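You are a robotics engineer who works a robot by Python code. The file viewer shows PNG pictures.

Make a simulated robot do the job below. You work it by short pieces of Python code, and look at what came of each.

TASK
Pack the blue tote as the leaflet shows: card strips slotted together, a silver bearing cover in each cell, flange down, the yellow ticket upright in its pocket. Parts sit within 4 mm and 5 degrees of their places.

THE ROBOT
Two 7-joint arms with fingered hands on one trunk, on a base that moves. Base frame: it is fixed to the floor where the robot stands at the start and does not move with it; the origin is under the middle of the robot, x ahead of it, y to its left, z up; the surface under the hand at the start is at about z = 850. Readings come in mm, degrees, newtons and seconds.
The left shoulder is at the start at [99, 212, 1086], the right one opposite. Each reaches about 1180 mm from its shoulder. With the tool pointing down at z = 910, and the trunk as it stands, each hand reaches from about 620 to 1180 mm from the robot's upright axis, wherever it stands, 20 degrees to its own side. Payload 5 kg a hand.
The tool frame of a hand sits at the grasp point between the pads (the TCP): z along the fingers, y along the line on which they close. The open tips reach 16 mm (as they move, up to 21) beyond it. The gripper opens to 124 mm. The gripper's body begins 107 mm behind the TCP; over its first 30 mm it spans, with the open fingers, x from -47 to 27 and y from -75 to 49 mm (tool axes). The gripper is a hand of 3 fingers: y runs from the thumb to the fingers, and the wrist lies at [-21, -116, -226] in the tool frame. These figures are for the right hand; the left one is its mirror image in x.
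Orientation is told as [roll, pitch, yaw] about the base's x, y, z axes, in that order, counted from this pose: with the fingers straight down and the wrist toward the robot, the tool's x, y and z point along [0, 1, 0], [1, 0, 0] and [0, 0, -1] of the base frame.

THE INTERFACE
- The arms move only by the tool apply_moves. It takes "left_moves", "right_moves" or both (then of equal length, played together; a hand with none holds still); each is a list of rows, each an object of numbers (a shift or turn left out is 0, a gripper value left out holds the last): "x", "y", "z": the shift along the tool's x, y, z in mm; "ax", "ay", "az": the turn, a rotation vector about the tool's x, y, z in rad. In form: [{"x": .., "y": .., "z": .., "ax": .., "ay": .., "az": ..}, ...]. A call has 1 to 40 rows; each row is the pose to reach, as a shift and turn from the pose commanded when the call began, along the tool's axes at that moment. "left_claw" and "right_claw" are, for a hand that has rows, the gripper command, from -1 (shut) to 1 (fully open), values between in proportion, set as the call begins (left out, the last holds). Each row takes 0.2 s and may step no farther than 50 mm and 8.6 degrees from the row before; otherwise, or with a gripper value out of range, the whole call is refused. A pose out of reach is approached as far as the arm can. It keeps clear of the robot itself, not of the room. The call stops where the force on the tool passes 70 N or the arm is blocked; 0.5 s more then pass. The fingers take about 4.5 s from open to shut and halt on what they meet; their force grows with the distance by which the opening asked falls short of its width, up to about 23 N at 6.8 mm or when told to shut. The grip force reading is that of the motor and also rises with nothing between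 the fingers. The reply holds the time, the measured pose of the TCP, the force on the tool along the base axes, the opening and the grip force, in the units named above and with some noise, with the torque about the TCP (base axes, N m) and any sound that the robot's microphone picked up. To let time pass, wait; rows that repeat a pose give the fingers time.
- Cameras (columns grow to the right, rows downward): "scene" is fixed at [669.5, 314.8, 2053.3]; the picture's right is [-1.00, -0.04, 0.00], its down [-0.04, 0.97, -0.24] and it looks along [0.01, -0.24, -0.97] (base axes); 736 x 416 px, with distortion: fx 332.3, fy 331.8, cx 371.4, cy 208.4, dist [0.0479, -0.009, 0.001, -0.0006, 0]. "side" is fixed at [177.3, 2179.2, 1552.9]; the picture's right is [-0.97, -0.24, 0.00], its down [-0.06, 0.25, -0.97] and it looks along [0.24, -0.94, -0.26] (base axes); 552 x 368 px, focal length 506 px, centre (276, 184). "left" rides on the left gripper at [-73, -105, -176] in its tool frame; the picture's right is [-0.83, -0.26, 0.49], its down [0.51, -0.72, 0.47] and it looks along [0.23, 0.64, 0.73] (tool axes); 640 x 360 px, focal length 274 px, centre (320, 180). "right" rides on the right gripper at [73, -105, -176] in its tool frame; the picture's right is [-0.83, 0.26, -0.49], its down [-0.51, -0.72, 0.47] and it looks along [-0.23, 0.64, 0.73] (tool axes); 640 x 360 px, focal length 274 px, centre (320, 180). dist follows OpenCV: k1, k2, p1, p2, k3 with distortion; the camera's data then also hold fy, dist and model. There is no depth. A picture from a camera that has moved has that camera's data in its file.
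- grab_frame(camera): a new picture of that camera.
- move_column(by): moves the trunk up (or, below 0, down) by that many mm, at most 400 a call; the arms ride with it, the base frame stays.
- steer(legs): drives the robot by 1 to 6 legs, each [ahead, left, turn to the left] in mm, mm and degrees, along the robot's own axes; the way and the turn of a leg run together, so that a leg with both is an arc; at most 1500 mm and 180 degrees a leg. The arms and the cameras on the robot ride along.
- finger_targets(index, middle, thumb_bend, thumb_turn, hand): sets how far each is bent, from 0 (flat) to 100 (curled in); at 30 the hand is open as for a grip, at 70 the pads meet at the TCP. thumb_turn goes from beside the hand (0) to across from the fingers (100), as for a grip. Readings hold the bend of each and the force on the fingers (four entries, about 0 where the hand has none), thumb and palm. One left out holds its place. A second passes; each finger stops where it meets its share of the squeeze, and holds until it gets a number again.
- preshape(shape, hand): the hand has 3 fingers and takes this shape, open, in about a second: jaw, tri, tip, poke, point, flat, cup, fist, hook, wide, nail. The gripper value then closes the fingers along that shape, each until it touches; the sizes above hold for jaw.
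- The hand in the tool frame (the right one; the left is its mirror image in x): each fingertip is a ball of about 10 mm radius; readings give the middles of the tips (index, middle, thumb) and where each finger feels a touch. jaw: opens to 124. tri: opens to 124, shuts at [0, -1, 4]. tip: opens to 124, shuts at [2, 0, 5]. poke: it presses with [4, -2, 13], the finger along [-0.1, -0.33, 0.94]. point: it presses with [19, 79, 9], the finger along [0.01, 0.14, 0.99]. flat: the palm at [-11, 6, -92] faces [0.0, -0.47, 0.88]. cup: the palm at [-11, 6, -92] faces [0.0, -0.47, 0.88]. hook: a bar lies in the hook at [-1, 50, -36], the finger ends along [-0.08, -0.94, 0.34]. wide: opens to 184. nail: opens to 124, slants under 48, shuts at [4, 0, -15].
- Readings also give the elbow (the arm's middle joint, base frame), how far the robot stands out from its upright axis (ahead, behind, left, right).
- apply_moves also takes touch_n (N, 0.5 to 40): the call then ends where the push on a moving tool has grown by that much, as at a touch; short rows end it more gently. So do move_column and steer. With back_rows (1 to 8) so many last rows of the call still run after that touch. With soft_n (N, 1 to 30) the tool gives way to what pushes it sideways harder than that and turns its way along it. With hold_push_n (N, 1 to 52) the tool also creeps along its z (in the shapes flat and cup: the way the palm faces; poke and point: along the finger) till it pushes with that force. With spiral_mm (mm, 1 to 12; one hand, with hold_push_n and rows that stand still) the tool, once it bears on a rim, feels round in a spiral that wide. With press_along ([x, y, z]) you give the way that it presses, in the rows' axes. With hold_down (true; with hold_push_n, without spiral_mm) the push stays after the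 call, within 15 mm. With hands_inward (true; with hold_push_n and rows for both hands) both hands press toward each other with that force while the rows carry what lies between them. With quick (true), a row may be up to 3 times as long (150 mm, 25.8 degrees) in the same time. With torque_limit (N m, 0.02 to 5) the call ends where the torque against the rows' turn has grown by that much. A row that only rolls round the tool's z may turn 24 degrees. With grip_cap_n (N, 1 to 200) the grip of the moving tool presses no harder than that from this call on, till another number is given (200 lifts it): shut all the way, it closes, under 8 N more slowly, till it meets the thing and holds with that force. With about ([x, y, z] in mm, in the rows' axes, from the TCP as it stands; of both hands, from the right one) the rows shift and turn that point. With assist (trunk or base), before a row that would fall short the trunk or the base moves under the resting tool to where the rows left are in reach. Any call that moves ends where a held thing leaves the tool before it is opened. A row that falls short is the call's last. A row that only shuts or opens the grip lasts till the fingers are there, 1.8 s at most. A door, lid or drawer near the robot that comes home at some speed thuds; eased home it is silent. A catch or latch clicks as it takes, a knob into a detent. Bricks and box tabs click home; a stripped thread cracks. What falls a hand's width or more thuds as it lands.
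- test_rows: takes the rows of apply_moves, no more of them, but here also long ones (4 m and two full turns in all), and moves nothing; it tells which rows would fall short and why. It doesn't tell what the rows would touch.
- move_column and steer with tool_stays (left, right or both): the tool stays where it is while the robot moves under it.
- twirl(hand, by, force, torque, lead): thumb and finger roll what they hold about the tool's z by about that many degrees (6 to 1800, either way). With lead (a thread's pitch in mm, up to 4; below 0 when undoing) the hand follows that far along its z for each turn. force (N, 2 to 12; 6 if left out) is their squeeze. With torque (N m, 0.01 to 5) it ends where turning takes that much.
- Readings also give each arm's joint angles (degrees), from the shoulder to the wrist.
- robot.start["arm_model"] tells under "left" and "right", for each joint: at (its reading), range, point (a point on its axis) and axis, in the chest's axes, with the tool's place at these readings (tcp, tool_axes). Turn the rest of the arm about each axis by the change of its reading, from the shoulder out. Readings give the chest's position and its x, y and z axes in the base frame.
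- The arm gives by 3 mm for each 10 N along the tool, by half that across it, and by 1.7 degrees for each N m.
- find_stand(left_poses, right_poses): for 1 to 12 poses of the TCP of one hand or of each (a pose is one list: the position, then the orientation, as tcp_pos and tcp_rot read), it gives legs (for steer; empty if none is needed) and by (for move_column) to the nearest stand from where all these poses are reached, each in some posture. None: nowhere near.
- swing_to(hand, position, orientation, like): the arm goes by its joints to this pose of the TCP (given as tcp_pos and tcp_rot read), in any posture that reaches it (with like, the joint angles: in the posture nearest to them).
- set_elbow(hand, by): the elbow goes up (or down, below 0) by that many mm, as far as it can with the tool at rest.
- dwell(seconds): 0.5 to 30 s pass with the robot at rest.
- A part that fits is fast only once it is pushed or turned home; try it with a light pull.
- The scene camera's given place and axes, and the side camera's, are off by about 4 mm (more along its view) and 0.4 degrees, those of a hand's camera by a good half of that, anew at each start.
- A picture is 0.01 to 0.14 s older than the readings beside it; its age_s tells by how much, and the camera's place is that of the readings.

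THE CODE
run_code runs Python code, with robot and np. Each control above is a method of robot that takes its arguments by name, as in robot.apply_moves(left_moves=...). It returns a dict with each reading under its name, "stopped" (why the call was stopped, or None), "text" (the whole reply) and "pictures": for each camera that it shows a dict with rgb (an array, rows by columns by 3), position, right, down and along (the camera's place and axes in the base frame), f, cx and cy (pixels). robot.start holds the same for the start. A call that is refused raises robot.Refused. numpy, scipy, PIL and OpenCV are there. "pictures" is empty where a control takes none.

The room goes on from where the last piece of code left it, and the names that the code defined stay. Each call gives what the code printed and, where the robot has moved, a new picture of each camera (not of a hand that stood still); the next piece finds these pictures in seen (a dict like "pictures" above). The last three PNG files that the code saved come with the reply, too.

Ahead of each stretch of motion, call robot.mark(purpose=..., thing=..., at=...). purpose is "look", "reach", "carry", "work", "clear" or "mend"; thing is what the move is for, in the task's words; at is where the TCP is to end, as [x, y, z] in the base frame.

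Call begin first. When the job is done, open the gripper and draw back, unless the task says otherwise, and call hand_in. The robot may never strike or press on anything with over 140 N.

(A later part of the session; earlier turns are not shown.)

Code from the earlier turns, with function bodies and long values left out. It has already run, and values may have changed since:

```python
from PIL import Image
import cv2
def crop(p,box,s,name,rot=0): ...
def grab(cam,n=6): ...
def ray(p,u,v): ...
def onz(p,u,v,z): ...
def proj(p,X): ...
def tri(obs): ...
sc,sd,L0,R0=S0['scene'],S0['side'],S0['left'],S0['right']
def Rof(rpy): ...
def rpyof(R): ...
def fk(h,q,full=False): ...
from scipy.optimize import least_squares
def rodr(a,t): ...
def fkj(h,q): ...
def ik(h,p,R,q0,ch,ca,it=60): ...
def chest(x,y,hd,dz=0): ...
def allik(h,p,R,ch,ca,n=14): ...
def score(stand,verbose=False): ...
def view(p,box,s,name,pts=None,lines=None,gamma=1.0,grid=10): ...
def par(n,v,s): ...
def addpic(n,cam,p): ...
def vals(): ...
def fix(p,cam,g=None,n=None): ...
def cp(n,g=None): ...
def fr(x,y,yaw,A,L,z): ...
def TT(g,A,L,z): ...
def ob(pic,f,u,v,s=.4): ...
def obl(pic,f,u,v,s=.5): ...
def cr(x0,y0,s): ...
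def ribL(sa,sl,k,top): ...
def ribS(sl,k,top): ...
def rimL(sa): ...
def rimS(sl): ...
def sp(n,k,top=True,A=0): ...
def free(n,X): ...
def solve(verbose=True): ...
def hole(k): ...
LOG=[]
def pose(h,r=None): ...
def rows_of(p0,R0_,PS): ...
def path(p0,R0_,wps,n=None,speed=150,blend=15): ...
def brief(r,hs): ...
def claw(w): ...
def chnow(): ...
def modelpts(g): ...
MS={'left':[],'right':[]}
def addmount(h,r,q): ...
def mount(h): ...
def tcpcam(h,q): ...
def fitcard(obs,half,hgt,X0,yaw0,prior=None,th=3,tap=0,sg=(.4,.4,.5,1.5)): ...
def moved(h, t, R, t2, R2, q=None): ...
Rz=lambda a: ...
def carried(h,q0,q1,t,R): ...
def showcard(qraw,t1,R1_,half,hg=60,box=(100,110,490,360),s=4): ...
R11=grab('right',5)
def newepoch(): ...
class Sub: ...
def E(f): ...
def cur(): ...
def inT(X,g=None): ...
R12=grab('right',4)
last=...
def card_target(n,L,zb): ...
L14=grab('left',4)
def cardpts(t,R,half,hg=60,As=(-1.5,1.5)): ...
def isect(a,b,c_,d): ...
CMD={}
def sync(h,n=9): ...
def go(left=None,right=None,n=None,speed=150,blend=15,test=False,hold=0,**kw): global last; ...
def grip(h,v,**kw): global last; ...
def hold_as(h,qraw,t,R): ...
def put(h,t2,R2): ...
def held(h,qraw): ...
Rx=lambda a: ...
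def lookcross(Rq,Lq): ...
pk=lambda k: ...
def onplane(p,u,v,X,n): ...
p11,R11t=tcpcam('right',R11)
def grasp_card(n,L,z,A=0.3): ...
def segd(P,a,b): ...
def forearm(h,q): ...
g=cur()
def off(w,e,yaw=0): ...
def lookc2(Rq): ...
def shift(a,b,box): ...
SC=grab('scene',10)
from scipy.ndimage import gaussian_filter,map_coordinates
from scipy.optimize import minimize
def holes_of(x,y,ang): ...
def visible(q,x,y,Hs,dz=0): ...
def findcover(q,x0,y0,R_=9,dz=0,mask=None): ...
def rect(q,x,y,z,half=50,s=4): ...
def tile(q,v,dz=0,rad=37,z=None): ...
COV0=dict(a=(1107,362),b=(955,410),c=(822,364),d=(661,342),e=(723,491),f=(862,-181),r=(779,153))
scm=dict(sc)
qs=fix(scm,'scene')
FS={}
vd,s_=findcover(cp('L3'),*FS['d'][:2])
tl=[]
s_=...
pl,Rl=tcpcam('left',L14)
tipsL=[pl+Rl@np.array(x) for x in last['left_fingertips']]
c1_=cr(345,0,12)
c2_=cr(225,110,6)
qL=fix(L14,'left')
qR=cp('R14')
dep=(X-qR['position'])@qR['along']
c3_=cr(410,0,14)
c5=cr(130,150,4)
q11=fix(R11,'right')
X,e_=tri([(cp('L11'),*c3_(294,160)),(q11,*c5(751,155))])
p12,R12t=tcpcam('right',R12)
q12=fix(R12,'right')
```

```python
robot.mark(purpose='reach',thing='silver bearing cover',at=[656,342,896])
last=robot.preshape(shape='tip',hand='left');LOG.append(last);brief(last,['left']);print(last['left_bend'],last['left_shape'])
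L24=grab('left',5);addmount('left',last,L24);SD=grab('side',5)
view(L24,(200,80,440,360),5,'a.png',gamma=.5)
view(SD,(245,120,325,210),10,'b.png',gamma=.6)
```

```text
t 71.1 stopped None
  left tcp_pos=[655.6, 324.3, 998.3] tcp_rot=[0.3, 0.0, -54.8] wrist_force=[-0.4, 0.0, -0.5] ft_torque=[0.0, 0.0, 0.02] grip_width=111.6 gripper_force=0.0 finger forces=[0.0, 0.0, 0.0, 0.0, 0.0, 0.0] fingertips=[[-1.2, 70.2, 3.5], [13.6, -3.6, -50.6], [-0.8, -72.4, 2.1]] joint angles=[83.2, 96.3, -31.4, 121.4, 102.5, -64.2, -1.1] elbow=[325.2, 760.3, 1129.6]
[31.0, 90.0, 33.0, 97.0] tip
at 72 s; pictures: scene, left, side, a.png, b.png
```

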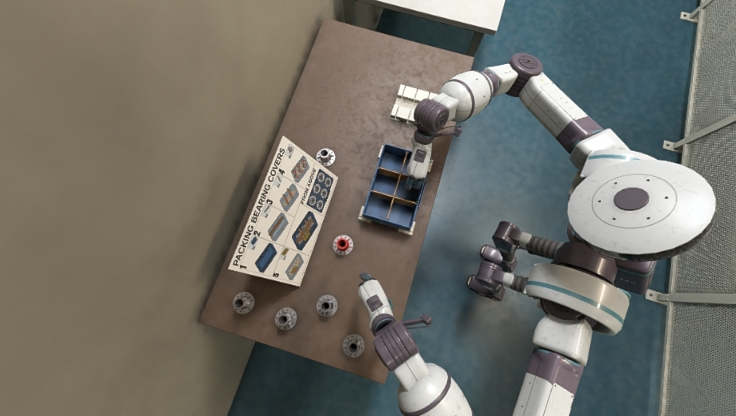

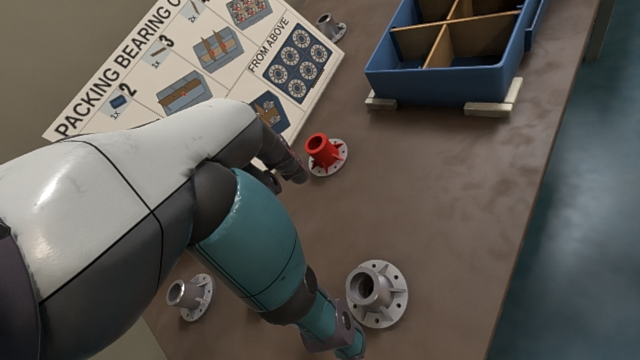

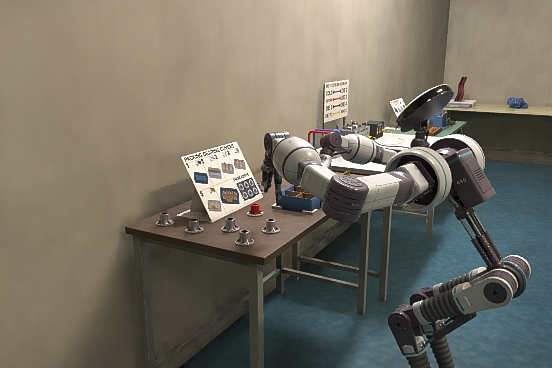

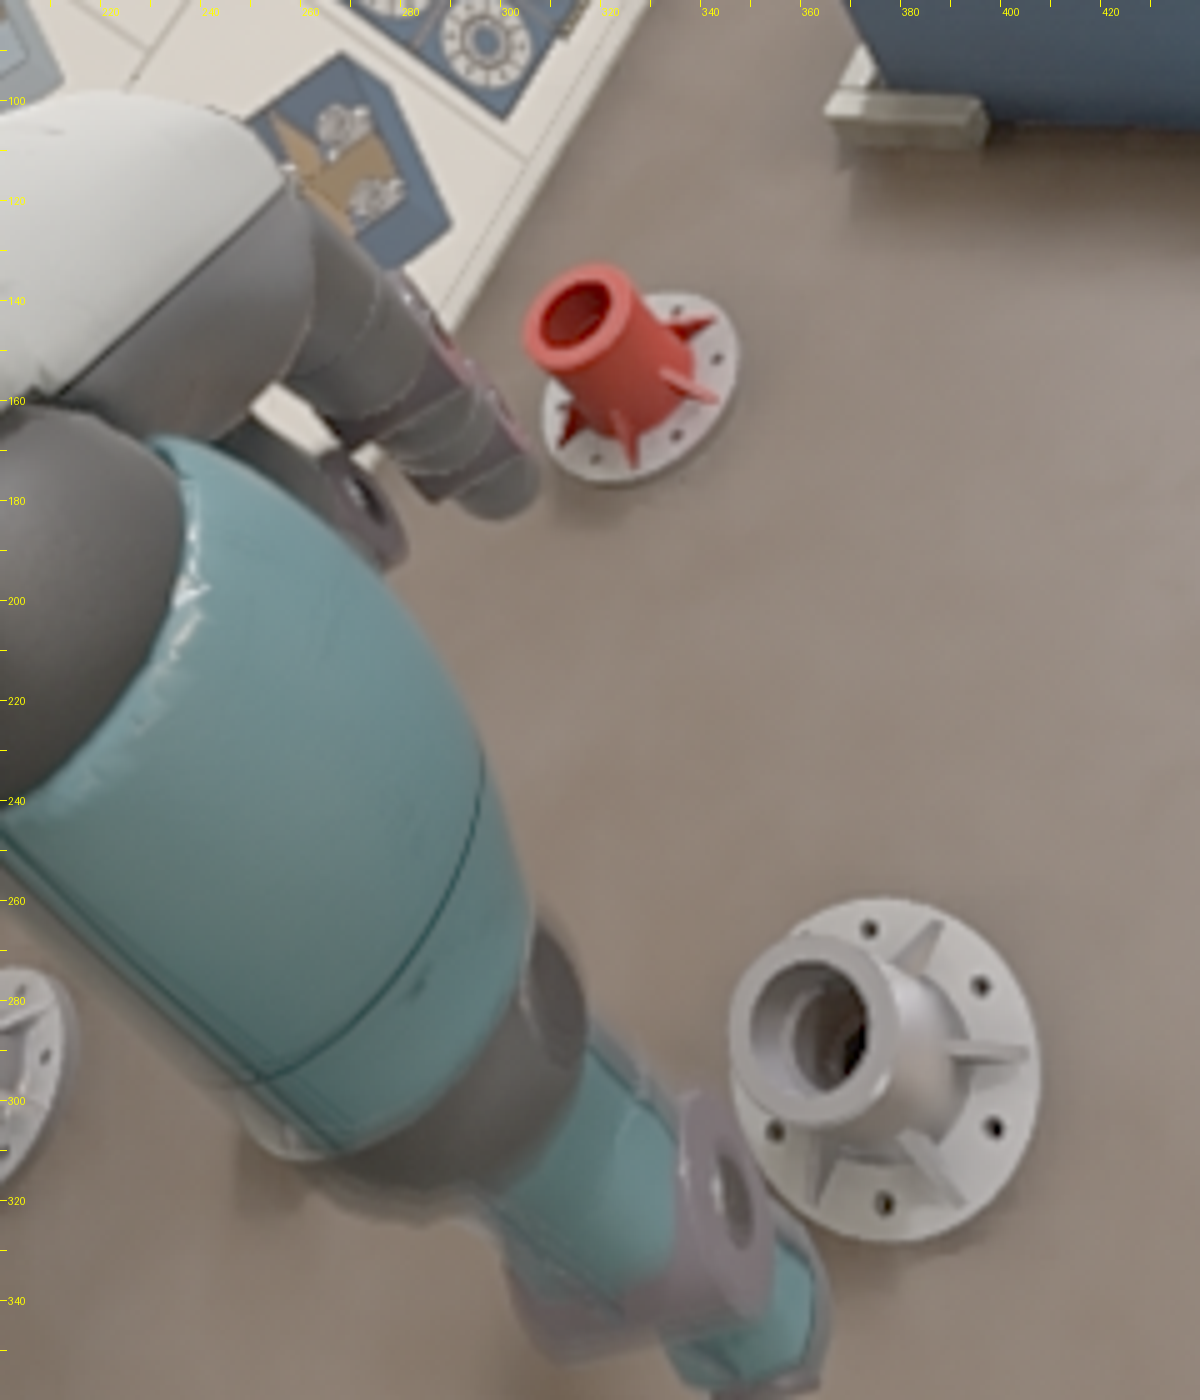

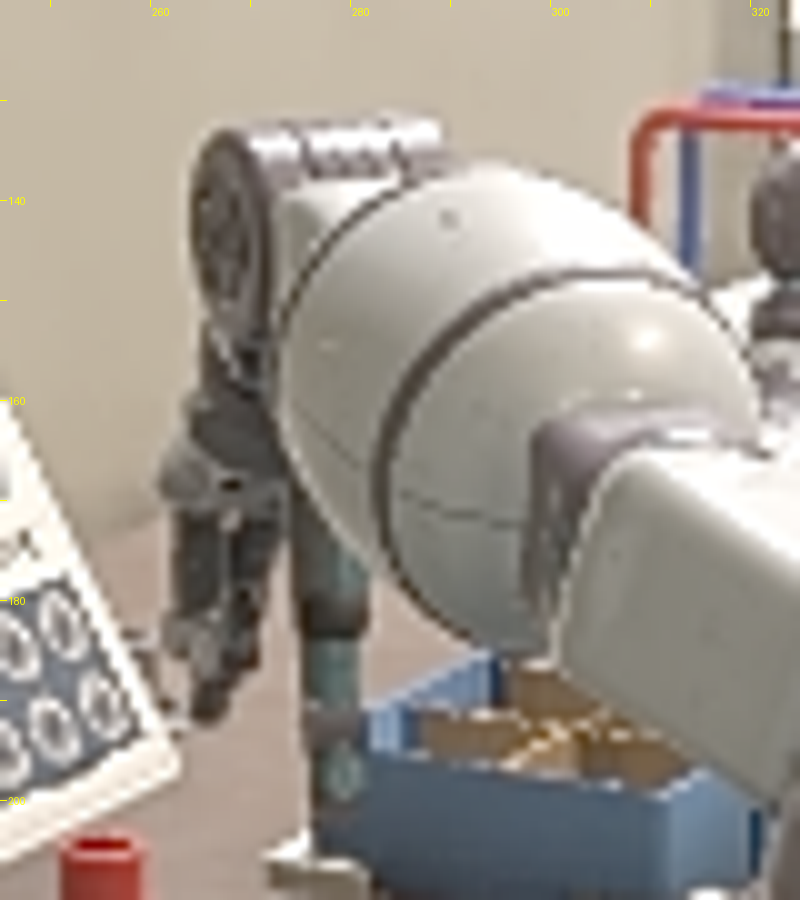

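```python
L24=grab('left',5);q=fix(L24,'left');c=cr(200,80,5)
def fit_holes(q,uvs,z):
    X=np.array([onz(q,*uv,z)[:2] for uv in uvs]);x0=least_squares(lambda v:np.linalg.norm(X-v,axis=1)-g['hr'],X.mean(0)+.1).x
    a=np.arctan2(*(X-x0).T[::-1]);return x0,np.degrees(np.angle(np.exp(6j*a).sum())/6)%60,np.linalg.norm(X-x0,axis=1)
print(fit_holes(q,[c(*x) for x in [(870,929),(981,986),(994,1128),(884,1203),(776,1131)]],g['hz']))
top=onz(q,*c(810,1027),897.1);print(top,[np.linalg.norm(onz(q,*c(*x),897.1)-top).round(1) for x in [(750,1030),(870,1020),(810,959),(815,1095),(729,1030),(892,1020),(810,935),(812,1125)]])
def findcover(q,x0,y0,a0=None,R_=4.5,dz=0,drop=()):
    dist=np.linalg.norm(q['position']-[x0,y0,856+dz]);px=2.0*q['f']/dist
    G=np.log(q['f32'].mean(2)+5);s=max(.5,px*.6);D=gaussian_filter(G,s*2)-gaussian_filter(G,s)
    def rs(v):
        Hs=holes_of(*v)+[0,0,dz];uv=proj(q,Hs);return map_coordinates(D,[uv[:,1]-.5,uv[:,0]-.5],order=1,mode='nearest')*visible(q,v[0],v[1],Hs)
    best=max(((np.tanh(rs((x0+dx,y0+dy,a))/.15).sum(),(x0+dx,y0+dy,a)) for dx in np.arange(-R_,R_+.1,1.) for dy in np.arange(-R_,R_+.1,1.) for a in (range(0,60,3) if a0 is None else a0+np.arange(-8,8.1,2))))
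    r0=rs(best[1]);m=r0>.3*r0.max()
    s=minimize(lambda v:-(rs(v)/np.maximum(r0,1e-3))[m].sum(),best[1],method='Nelder-Mead',options=dict(initial_simplex=np.array(best[1])+np.r_[np.zeros((1,3)),np.eye(3)*.5]));return s.x,rs(s.x)
est=[findcover(x,656,342,45)[0] for x in (q,cp('L3'),cp('L11'),cp('L16'),cp('L21'))];print(est)
COV=dict(a=[1102.7,364.4,19.4],b=[953,410.8,27.5],c=[817.2,366,2.7],d=np.mean(est,0),e=[719,488.5,43.5],f=[863.3,-181.2,40.7])
yd=-59.7+30;print(COV['d'])
go(left=[([COV['d'][0],COV['d'][1],930],[0,0,yd])],n=12,left_claw=claw(58))
L25=grab('left',4);addmount('left',last,L25);q=fix(L25,'left')
v,s_=findcover(q,*COV['d']);print(v,s_);Image.fromarray(tile(q,v,rad=36.5)).save('a.png')
```

```text
(array([656.67, 341.96]), np.float64(44.15396322508138), array([28.98, 28.93, 28.96, 28.98, 28.93]))
[656.26 342.15 897.1 ] [np.float64(13.4), np.float64(12.9), np.float64(13.5), np.float64(12.9), np.float64(18.2), np.float64(17.4), np.float64(18.4), np.float64(18.3)]
[array([656.27, 341.99,  44.58]), array([655.59, 342.31,  45.03]), array([656.13, 342.07,  44.61]), array([656.36, 342.38,  44.58]), array([656.35, 342.13,  44.57])]
[656.14 342.18  44.67]
t 78.5 stopped None
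  left tcp_pos=[655.8, 344.9, 930.5] tcp_rot=[0.0, 0.1, -29.4] wrist_force=[-0.5, 0.0, 0.0] ft_torque=[0.04, -0.01, 0.0] grip_width=57.3 gripper_force=0.0 finger forces=[0.0, 0.0, 0.1, 0.0, 0.0, 0.0] fingertips=[[-0.6, 37.6, 4.6], [12.8, -3.9, -57.0], [1.0, -40.4, 3.8]] joint angles=[77.6, 103.0, -37.7, 129.6, 81.0, -55.0, 33.5] elbow=[291.5, 764.9, 1167.8]
  + left joints allow a turn about the tool's z of: [200.0, -60.0]
  err [-0.34  2.72  0.5 ] [0.05 0.09 0.3 ]
[659.22 345.04  39.02] [ 0.    0.23  0.11  0.01 -0.   -0.  ]
at 79 s; pictures: scene, left, side, a.png
```

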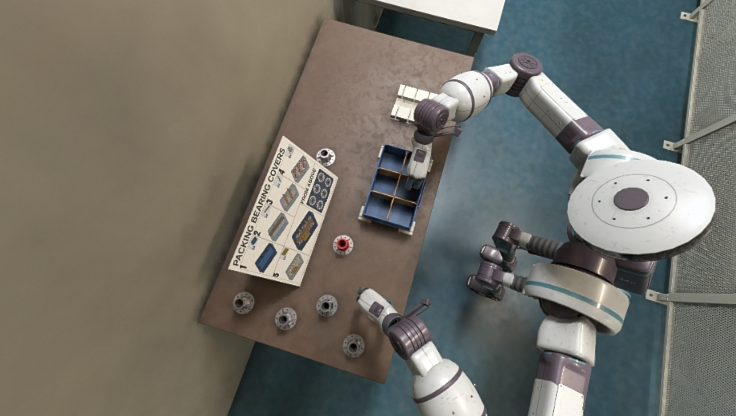

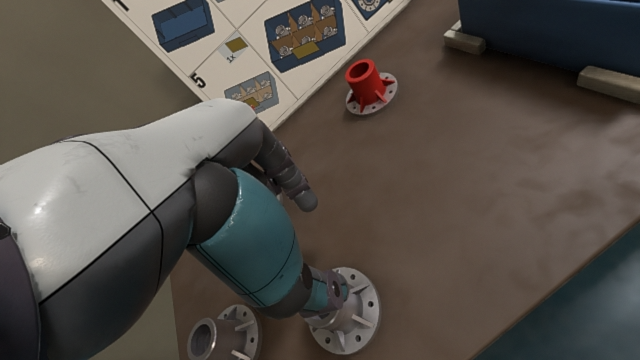

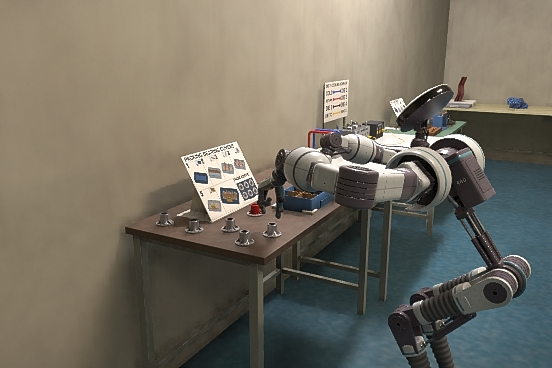

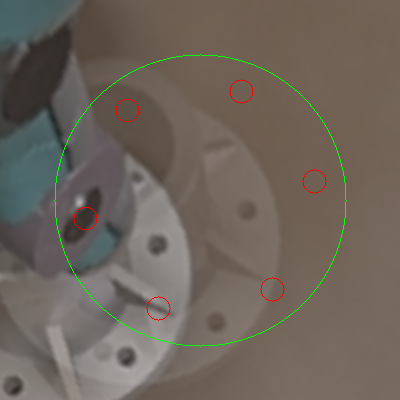

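```python
print(last['text'])
for i in range(3):
    r_=robot.grab_frame(camera='left');p=r_['pictures']['left'];pp,RR=tcpcam('left',p);print(pp,rpyof(RR),p['age_s'])
print(tcpcam('left',last['pictures']['left'])[0],tcpcam('left',L25)[0],tcpcam('left',seen['left'])[0])
MS['left'].pop()
L25=grab('left',4);q=fix(L25,'left')
v,s_=findcover(q,*COV['d']);print(v,s_);Image.fromarray(tile(q,v,rad=36.5)).save('a.png')
Image.fromarray(np.vstack([last['pictures']['left']['rgb'],L25['rgb']])).save('b.png')
```

```text
time: 78.5
left_tcp_pos: [655.8, 344.9, 930.5]
left_tcp_rot: [0.0, 0.1, -29.4]
left_wrist_force: [-0.5, 0.0, 0.0]
left_ft_torque: [0.04, -0.01, 0.0]
left_grip_width: 57.3
left_gripper_force: 0.0
left_shape: tip
left_bend: [51.0, 93.0, 52.0, 100.0]
left_finger forces: [0.0, 0.0, 0.1, 0.0, 0.0, 0.0]
left_fingertips: [[-0.6, 37.6, 4.6], [12.8, -3.9, -57.0], [1.0, -40.4, 3.8]]
left_joint angles: [77.6, 103.0, -37.7, 129.6, 81.0, -55.0, 33.5]
left_elbow: [291.5, 764.9, 1167.8]
right_tcp_pos: [522.9, -90.6, 903.8]
right_tcp_rot: [0.9, -4.6, 72.1]
right_wrist_force: [-0.3, -0.6, 0.1]
right_ft_torque: [0.01, 0.02, 0.02]
right_grip_width: 18.5
right_gripper_force: 0.0
right_shape: jaw
right_bend: [63.0, 64.0, 64.0, 100.0]
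right_finger forces: [0.0, 0.0, 0.0, 0.0, 0.0, 0.0]
right_fingertips: [[9.6, 20.2, 5.1], [-14.8, 19.3, 4.7], [0.0, -20.8, 4.1]]
right_joint angles: [108.9, 39.6, -63.7, 109.9, 104.1, -72.9, -30.9]
right_elbow: [162.9, -469.0, 986.4]
left joints allow a turn about the tool's z of: [200.0, -60.0]
trunk travel left (down, up): [-275.0, 288.0]
robot x, y, heading: [-57.2, 178.1, -25.3]
stands out: [740.0, 297.0, 770.0, 581.0]
chest position: [17.5, 140.6, 1098.1]
chest axes: [[0.7298, -0.3451, -0.5901], [0.4274, 0.9041, -0.0001], [0.5335, -0.2522, 0.8073]]
[657.27 343.44 929.25] [  0.13   0.1  -29.45] 0.062
[657.27 343.44 929.25] [  0.13   0.1  -29.45] 0.062
[657.27 343.44 929.25] [  0.13   0.1  -29.45] 0.062
Traceback (most recent call last):
  File "code51", line 5, in <module>
    print(tcpcam('left',last['pictures']['left'])[0],tcpcam('left',L25)[0],tcpcam('left',seen['left'])[0])
                        ~~~~~~~~~~~~~~~~^^^^^^^^
KeyError: 'left'
at 79 s; pictures: none, as the robot has not moved
```

```python
print(tcpcam('left',L25)[0],tcpcam('left',seen['left'])[0],MS['left'][-1][0])
MS['left'].pop()
L25=grab('left',4);q=fix(L25,'left')
v,s_=findcover(q,*COV['d']);print(v,s_);Image.fromarray(tile(q,v,rad=36.5)).save('a.png')
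view(q,(160,0,640,360),3,'b.png',list(holes_of(*COV['d']))+list(holes_of(775.9,154.4,15))+list(holes_of(*COV['e'])),gamma=.6)
```

```text
[657.29 343.47 929.24] [657.27 343.44 929.25] [ -73.59 -102.63 -173.42]
[658.43 344.4   35.54] [-0.    0.24  0.19 -0.   -0.   -0.  ]
at 79 s; pictures: a.png, b.png
```

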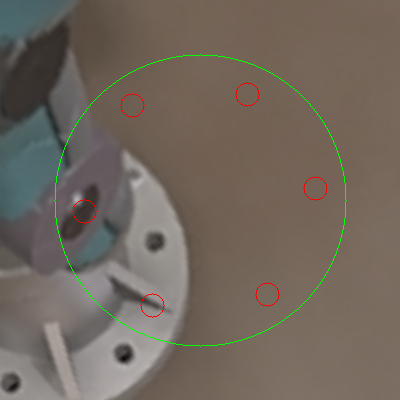

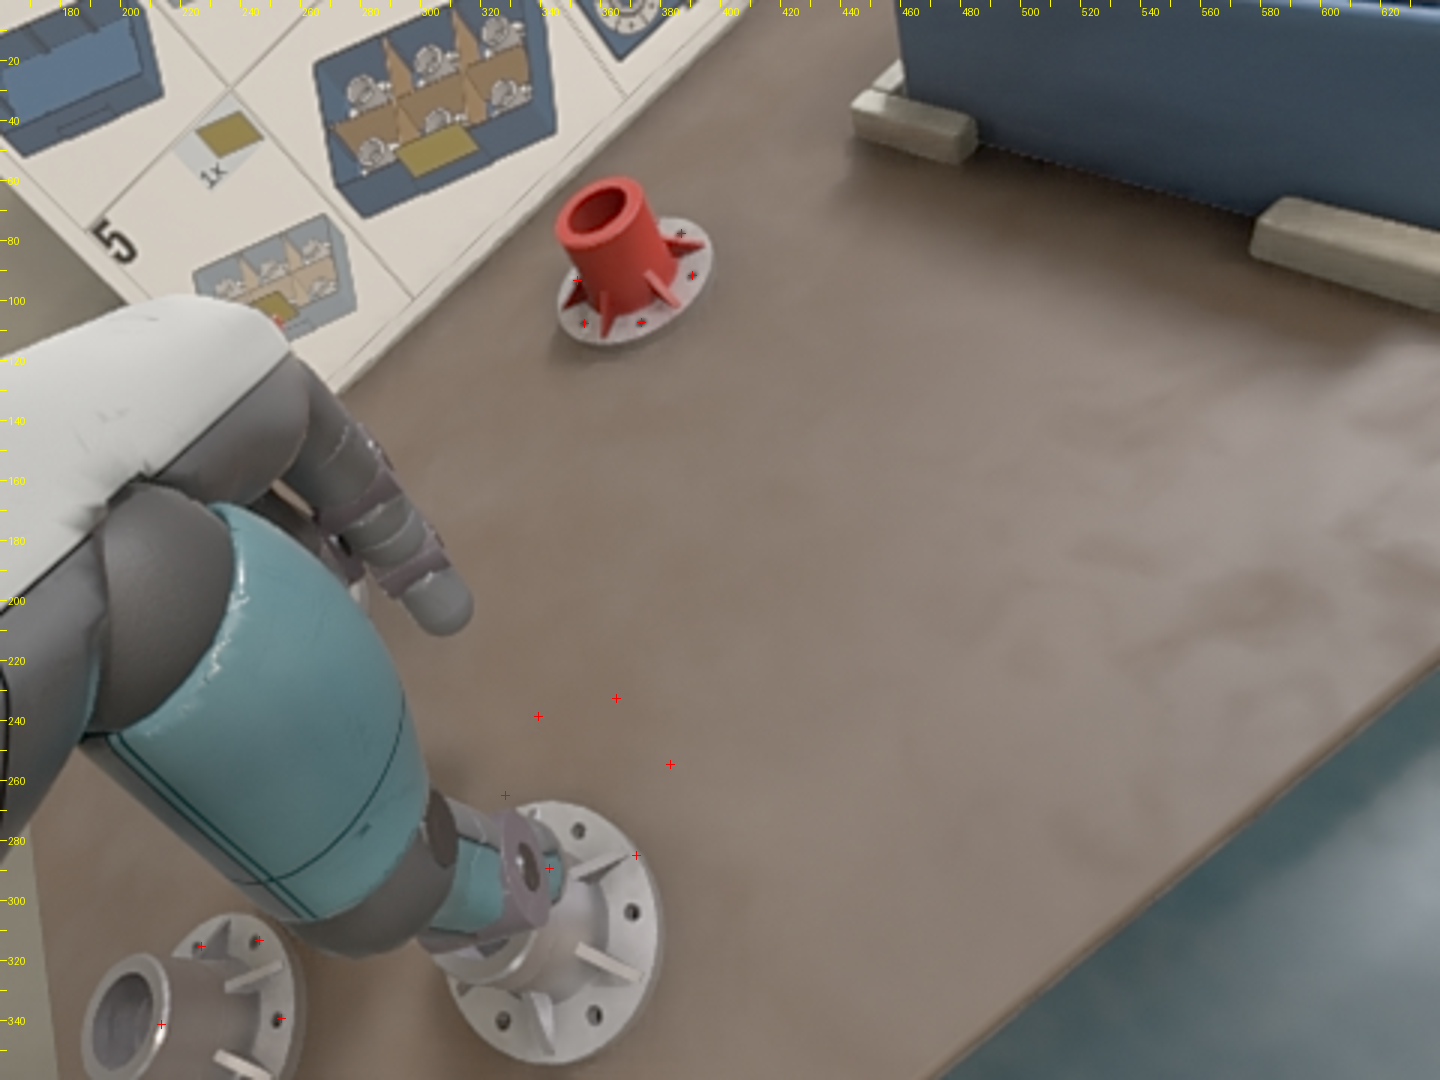

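```python
c=cr(160,0,3)
xy,an,rr=fit_holes(q,[c(*x) for x in [(579,831),(632,912),(595,1015),(503,1021)]],g['hz']);print(xy,an,rr)
v,s_=findcover(q,*xy,an,R_=2);print(v,s_);COV['d']=v
ve=fit_holes(q,[c(*x) for x in [(197,947),(256,942),(277,1020)]],g['hz']);print(ve)
SC=grab('scene',6);qs=fix(SC,'scene');R25=grab('right',3)
tl=[tile(q,v,rad=36.5)]
for n in 'abce':
    w_,_=findcover(qs,*FS[n],R_=3);print(n,w_-FS[n]);tl.append(tile(qs,w_))
Image.fromarray(np.hstack(tl[:4])).save('a.png')
view(fix(R25,'right'),(300,0,480,120),8,'b.png',[[v[0],v[1],897.1]],gamma=.7)
```

```text
[640.6 383.8] 44.383863907778306 [29.21 28.97 28.95 29.22]
[639.93 383.54  44.56] [ 0.    0.35  0.52  0.7   0.43 -0.  ]
(array([720.65, 489.95]), np.float64(42.95200052420478), array([29.01, 28.91, 29.01]))
a [ 0.83  0.33 -1.82]
b [ 0.61 -0.02 -1.36]
c [ 0.41 -0.29 -0.91]
e [ 0.08 -0.02 -0.06]
at 79 s; pictures: a.png, b.png
```

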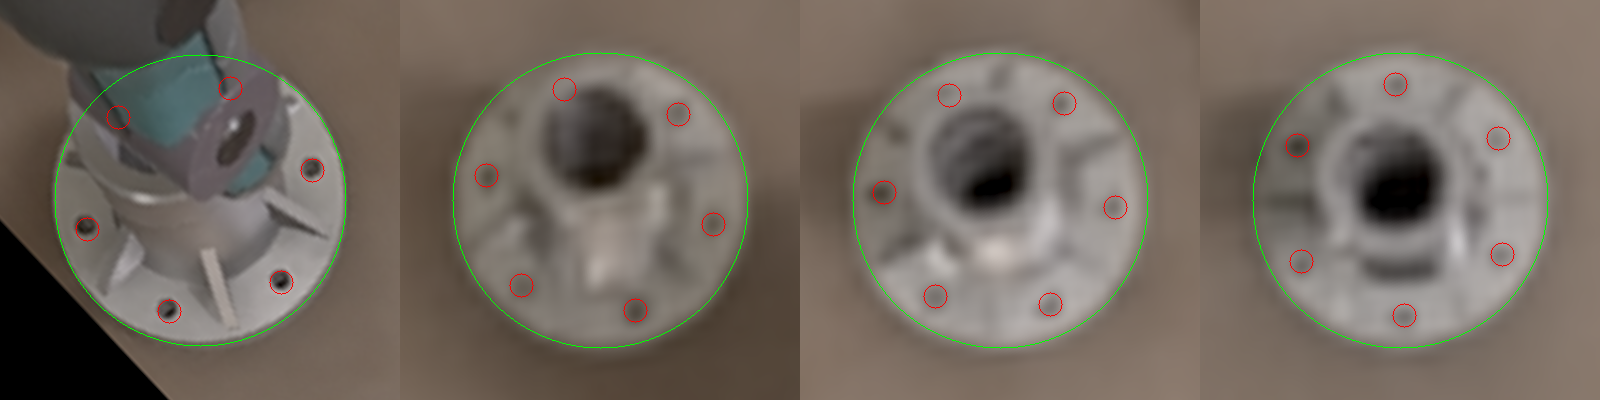

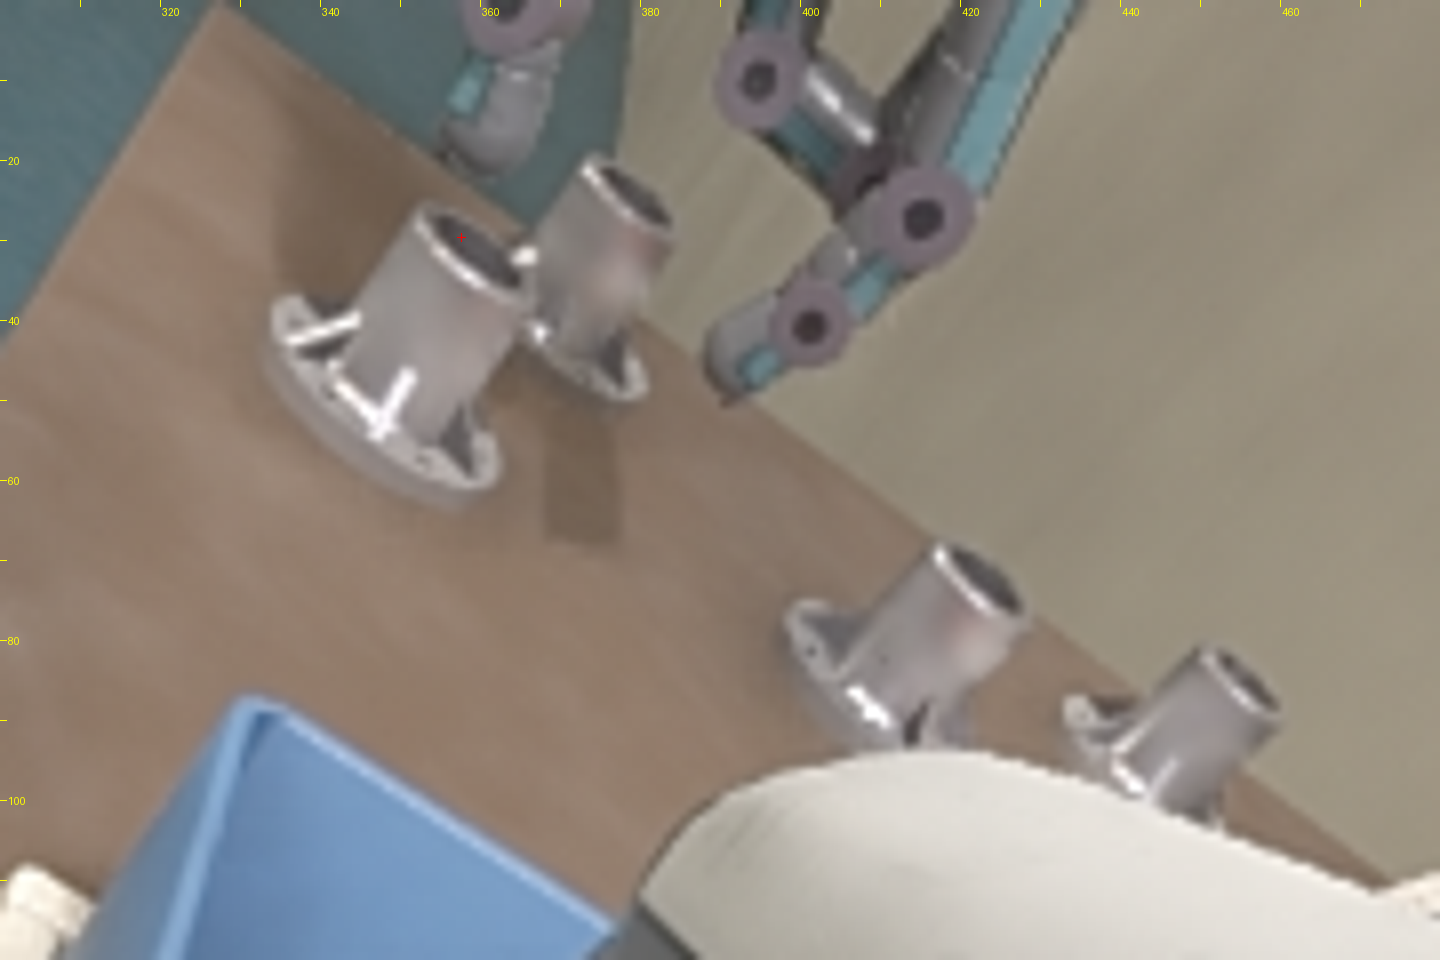

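```python
def grab(cam,n=6):
    robot.grab_frame(camera=cam)   # the first frame may be older than the readings
    ims=[];ps=[]
    for i in range(n):
        p=dict(robot.grab_frame(camera=cam)['pictures'][cam]); ims.append(p['rgb'].astype(float)); ps.append(p)
    for k in ['position','right','down','along']: p[k]=np.mean([x[k] for x in ps],0)
    p['f32']=np.mean(ims,0);p['rgb']=np.clip(p['f32']+.5,0,255).astype(np.uint8);return p
def cover_pose(v,yaw,z,tl=(0,-1.0)):
    R=Rof([0,0,yaw]);return np.array([v[0],v[1],z])-R@[tl[0],tl[1],0],R
yd=-59.7+(COV['d'][2]-15.3)
robot.mark(purpose='reach',thing='silver bearing cover',at=cover_pose(COV['d'],yd,895.5)[0].tolist())
go(left=[cover_pose(COV['d'],yd,927),cover_pose(COV['d'],yd,895.5)],n=8,blend=6)
L26=grab('left',4);q=fix(L26,'left');pl,Rl=tcpcam('left',L26)
v,s_=findcover(q,*COV['d'],R_=3);print(v,s_,'cover in tool',Rl.T@(np.r_[v[:2],897.1]-pl))
Image.fromarray(tile(q,v,rad=36.5)).save('a.png')
R26=grab('right',3);view(fix(R26,'right'),(310,0,430,90),10,'b.png',[pl+Rl@np.array(x) for x in last['left_fingertips']],gamma=.7)
```

```text
t 80.5 stopped None
  left tcp_pos=[641.3, 384.7, 894.9] tcp_rot=[0.0, 0.1, -30.6] wrist_force=[0.6, -0.3, -0.1] ft_torque=[0.06, -0.02, 0.03] grip_width=57.3 gripper_force=0.0 finger forces=[0.0, 0.0, 0.1, 0.0, 0.0, 0.1] fingertips=[[-0.6, 37.6, 4.6], [12.8, -3.9, -57.0], [1.0, -40.4, 3.8]] joint angles=[77.8, 110.5, -47.1, 130.5, 82.2, -43.6, 28.7] elbow=[248.6, 770.8, 1211.0]
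  + left joints allow a turn about the tool's z of: [140.0, -80.0]
  err [ 0.51  1.67 -0.6 ] [ 0.05  0.09 -0.16]
[643.72 384.99  46.35] [-0.    0.17  0.22 -0.04  0.03 -0.  ] cover in tool [ 1.46  1.83 -4.02]
at 81 s; pictures: scene, left, side, a.png, b.png
```

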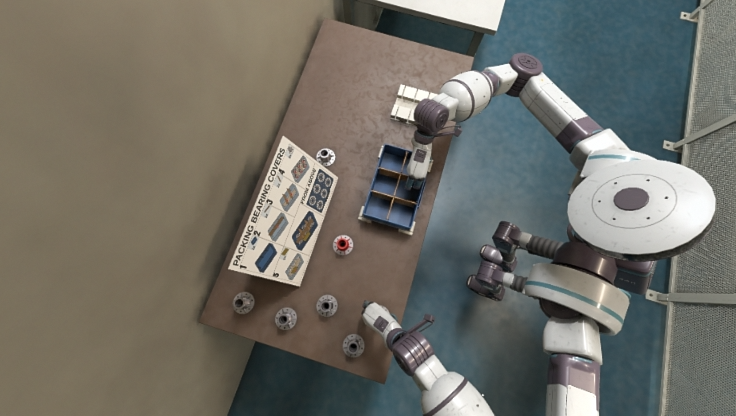

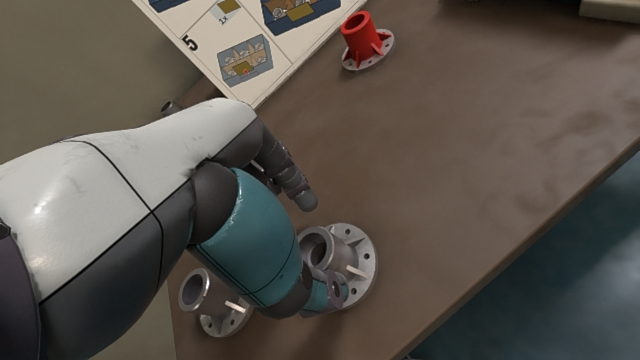

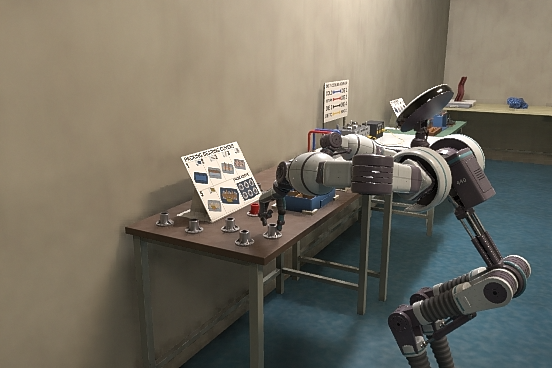

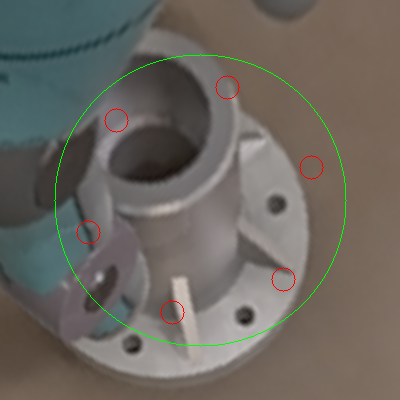

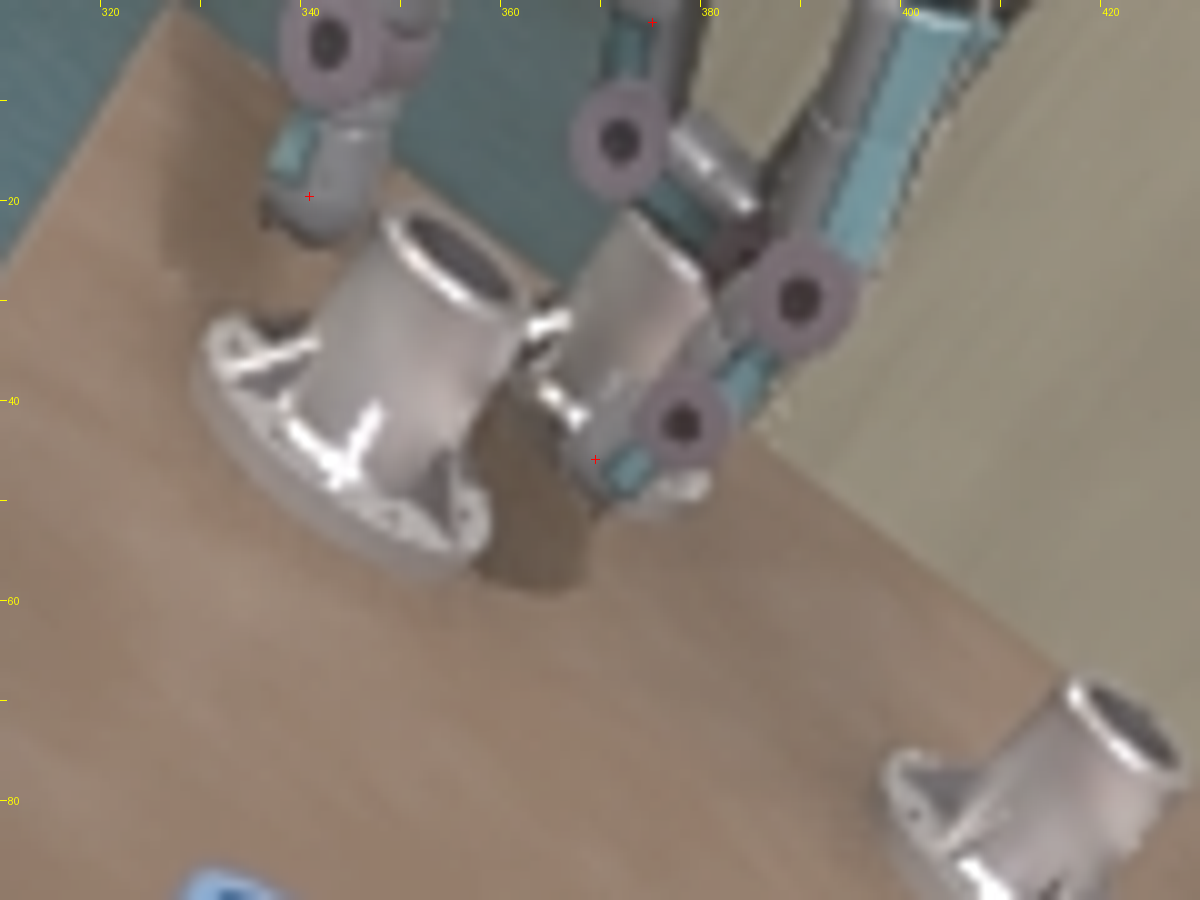

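```python
v,s_=findcover(q,634.5,394.3,44.5,R_=3);print(v,s_);COV['d']=v
w=cover_pose(v,yd,896);w=(w[0]-[0.5,1.2,0],w[1])
go(left=[w],n=3)
L26=grab('left',4);q=fix(L26,'left');pl,Rl=tcpcam('left',L26)
v,s_=findcover(q,*COV['d'],R_=3);print(v,s_,'cover in tool',Rl.T@(np.r_[v[:2],897.1]-pl))
Image.fromarray(tile(q,v,rad=36.5)).save('a.png')
```

```text
[634.88 393.6   44.06] [ 0.   -0.01  0.51  0.63  0.42  0.  ]
t 81.6 stopped None
  left tcp_pos=[634.5, 392.1, 895.2] tcp_rot=[0.1, 0.1, -30.6] wrist_force=[0.2, -0.4, 0.4] ft_torque=[-0.02, 0.01, -0.03] grip_width=57.3 gripper_force=0.1 finger forces=[0.0, 0.0, 0.1, 0.0, 0.0, 0.0] fingertips=[[-0.6, 37.6, 4.6], [12.8, -3.9, -57.0], [1.0, -40.4, 3.8]] joint angles=[79.2, 112.0, -49.0, 131.0, 83.2, -42.7, 27.5] elbow=[234.6, 774.6, 1215.9]
  + left joints allow a turn about the tool's z of: [140.0, -80.0]
  err [-0.74  0.21 -0.8 ] [ 0.14  0.04 -0.16]
[636.11 393.47  45.18] [-0.    0.08  0.49  0.58  0.51 -0.  ] cover in tool [ 0.83 -0.4  -2.16]
at 82 s; pictures: scene, left, side, a.png
```

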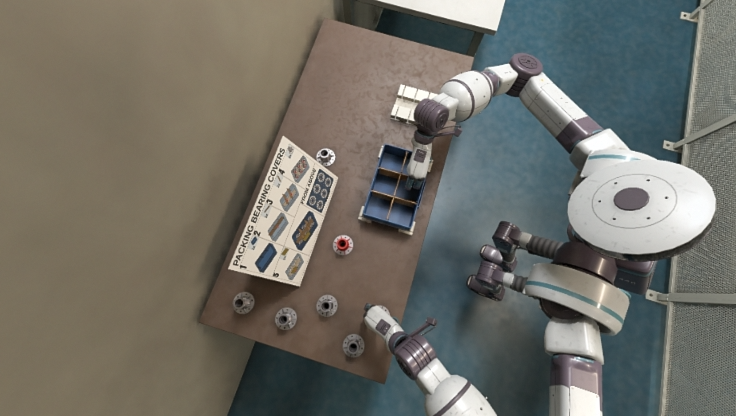

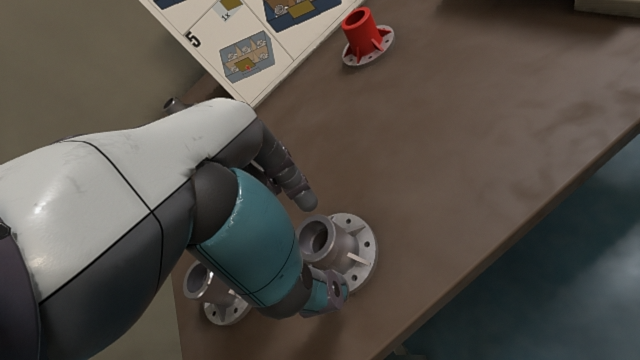

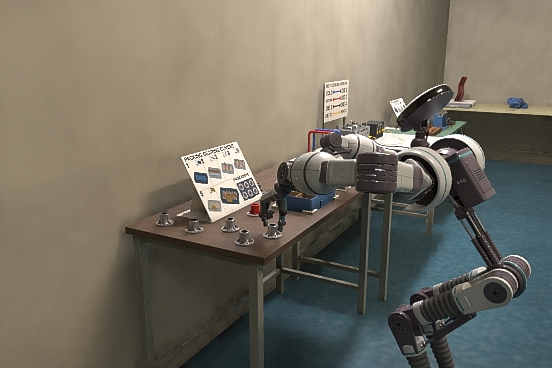

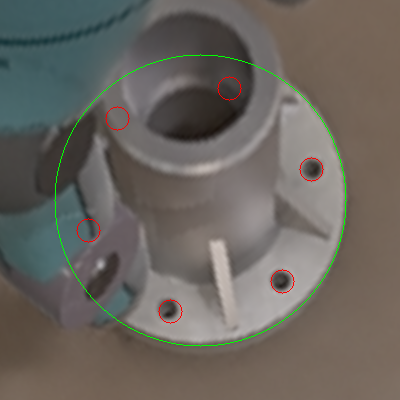

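```python
grip('left',-1,grip_cap_n=10)
L27=grab('left',4);q=fix(L27,'left');pl,Rl=tcpcam('left',L27)
v,s_=findcover(q,*COV['d'],R_=3);print(v,s_,'cover in tool',Rl.T@(np.r_[v[:2],897.1]-pl))
R27=grab('right',4);view(fix(R27,'right'),(320,0,410,70),14,'b.png',[pl+Rl@np.array(x) for x in last['left_fingertips']],gamma=.7)
view(q,(250,130,400,310),7,'a.png',gamma=.55)
def cell(i,j,z=0): return TT(g,i*44.1,j*91.8,z)
for i,j in [(1,0),(-1,-1),(-1,1)]:
    go(left=[(CMD['left'][0]+[0,0,100],None),(cell(i,j,995),[0,0,-59.7]),(cell(i,j,899),None)],n=30,test=True)
```

```text
t 83.6 stopped None
  left tcp_pos=[634.1, 392.1, 895.1] tcp_rot=[0.1, 0.1, -30.6] wrist_force=[0.3, 0.1, 0.4] ft_torque=[0.01, -0.01, 0.04] grip_width=32.9 gripper_force=10.0 finger forces=[8.5, 0.1, 0.0, 0.0, 8.8, 0.1] fingertips=[[-1.7, 25.0, 4.8], [12.6, -5.2, -64.8], [0.2, -27.6, 3.9]] joint angles=[79.2, 112.1, -49.0, 131.0, 83.2, -42.7, 27.5] elbow=[234.6, 774.6, 1215.9]
  + left_mean force: [-0.2, 0.04, 0.12]
  + left_touch: [[0.0, 17.7, 5.3], -, [-0.2, -19.3, 3.9]]
  + right_mean force: [0.0, -0.08, -0.06]
  + left joints allow a turn about the tool's z of: [140.0, -80.0]
[635.52 393.66  45.16] [-0.   -0.02  0.47  0.61  0.49 -0.  ] cover in tool [ 0.93 -0.73 -2.21]
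every row is in reach
left fingertips at the last pose, as now bent (base frame): [[642.0, -95.0, 894.0], [640.0, -62.0, 964.0], [618.0, -50.0, 895.0]]
left hand would fall short: row 23, 24, 25, 26, 27 (row 23: the arm would meet the other arm; short by 7.0 mm and 0.0 degrees; another posture of the arm reaches the last pose; with assist the robot looks for a place from which the rows are in reach)
left fingertips at the last pose, as now bent (base frame): [[534.0, -162.0, 894.0], [532.0, -129.0, 964.0], [509.0, -116.0, 895.0]]
every row is in reach
left fingertips at the last pose, as now bent (base frame): [[580.0, 16.0, 894.0], [578.0, 49.0, 964.0], [556.0, 61.0, 895.0]]
at 84 s; pictures: scene, left, side, b.png, a.png
```

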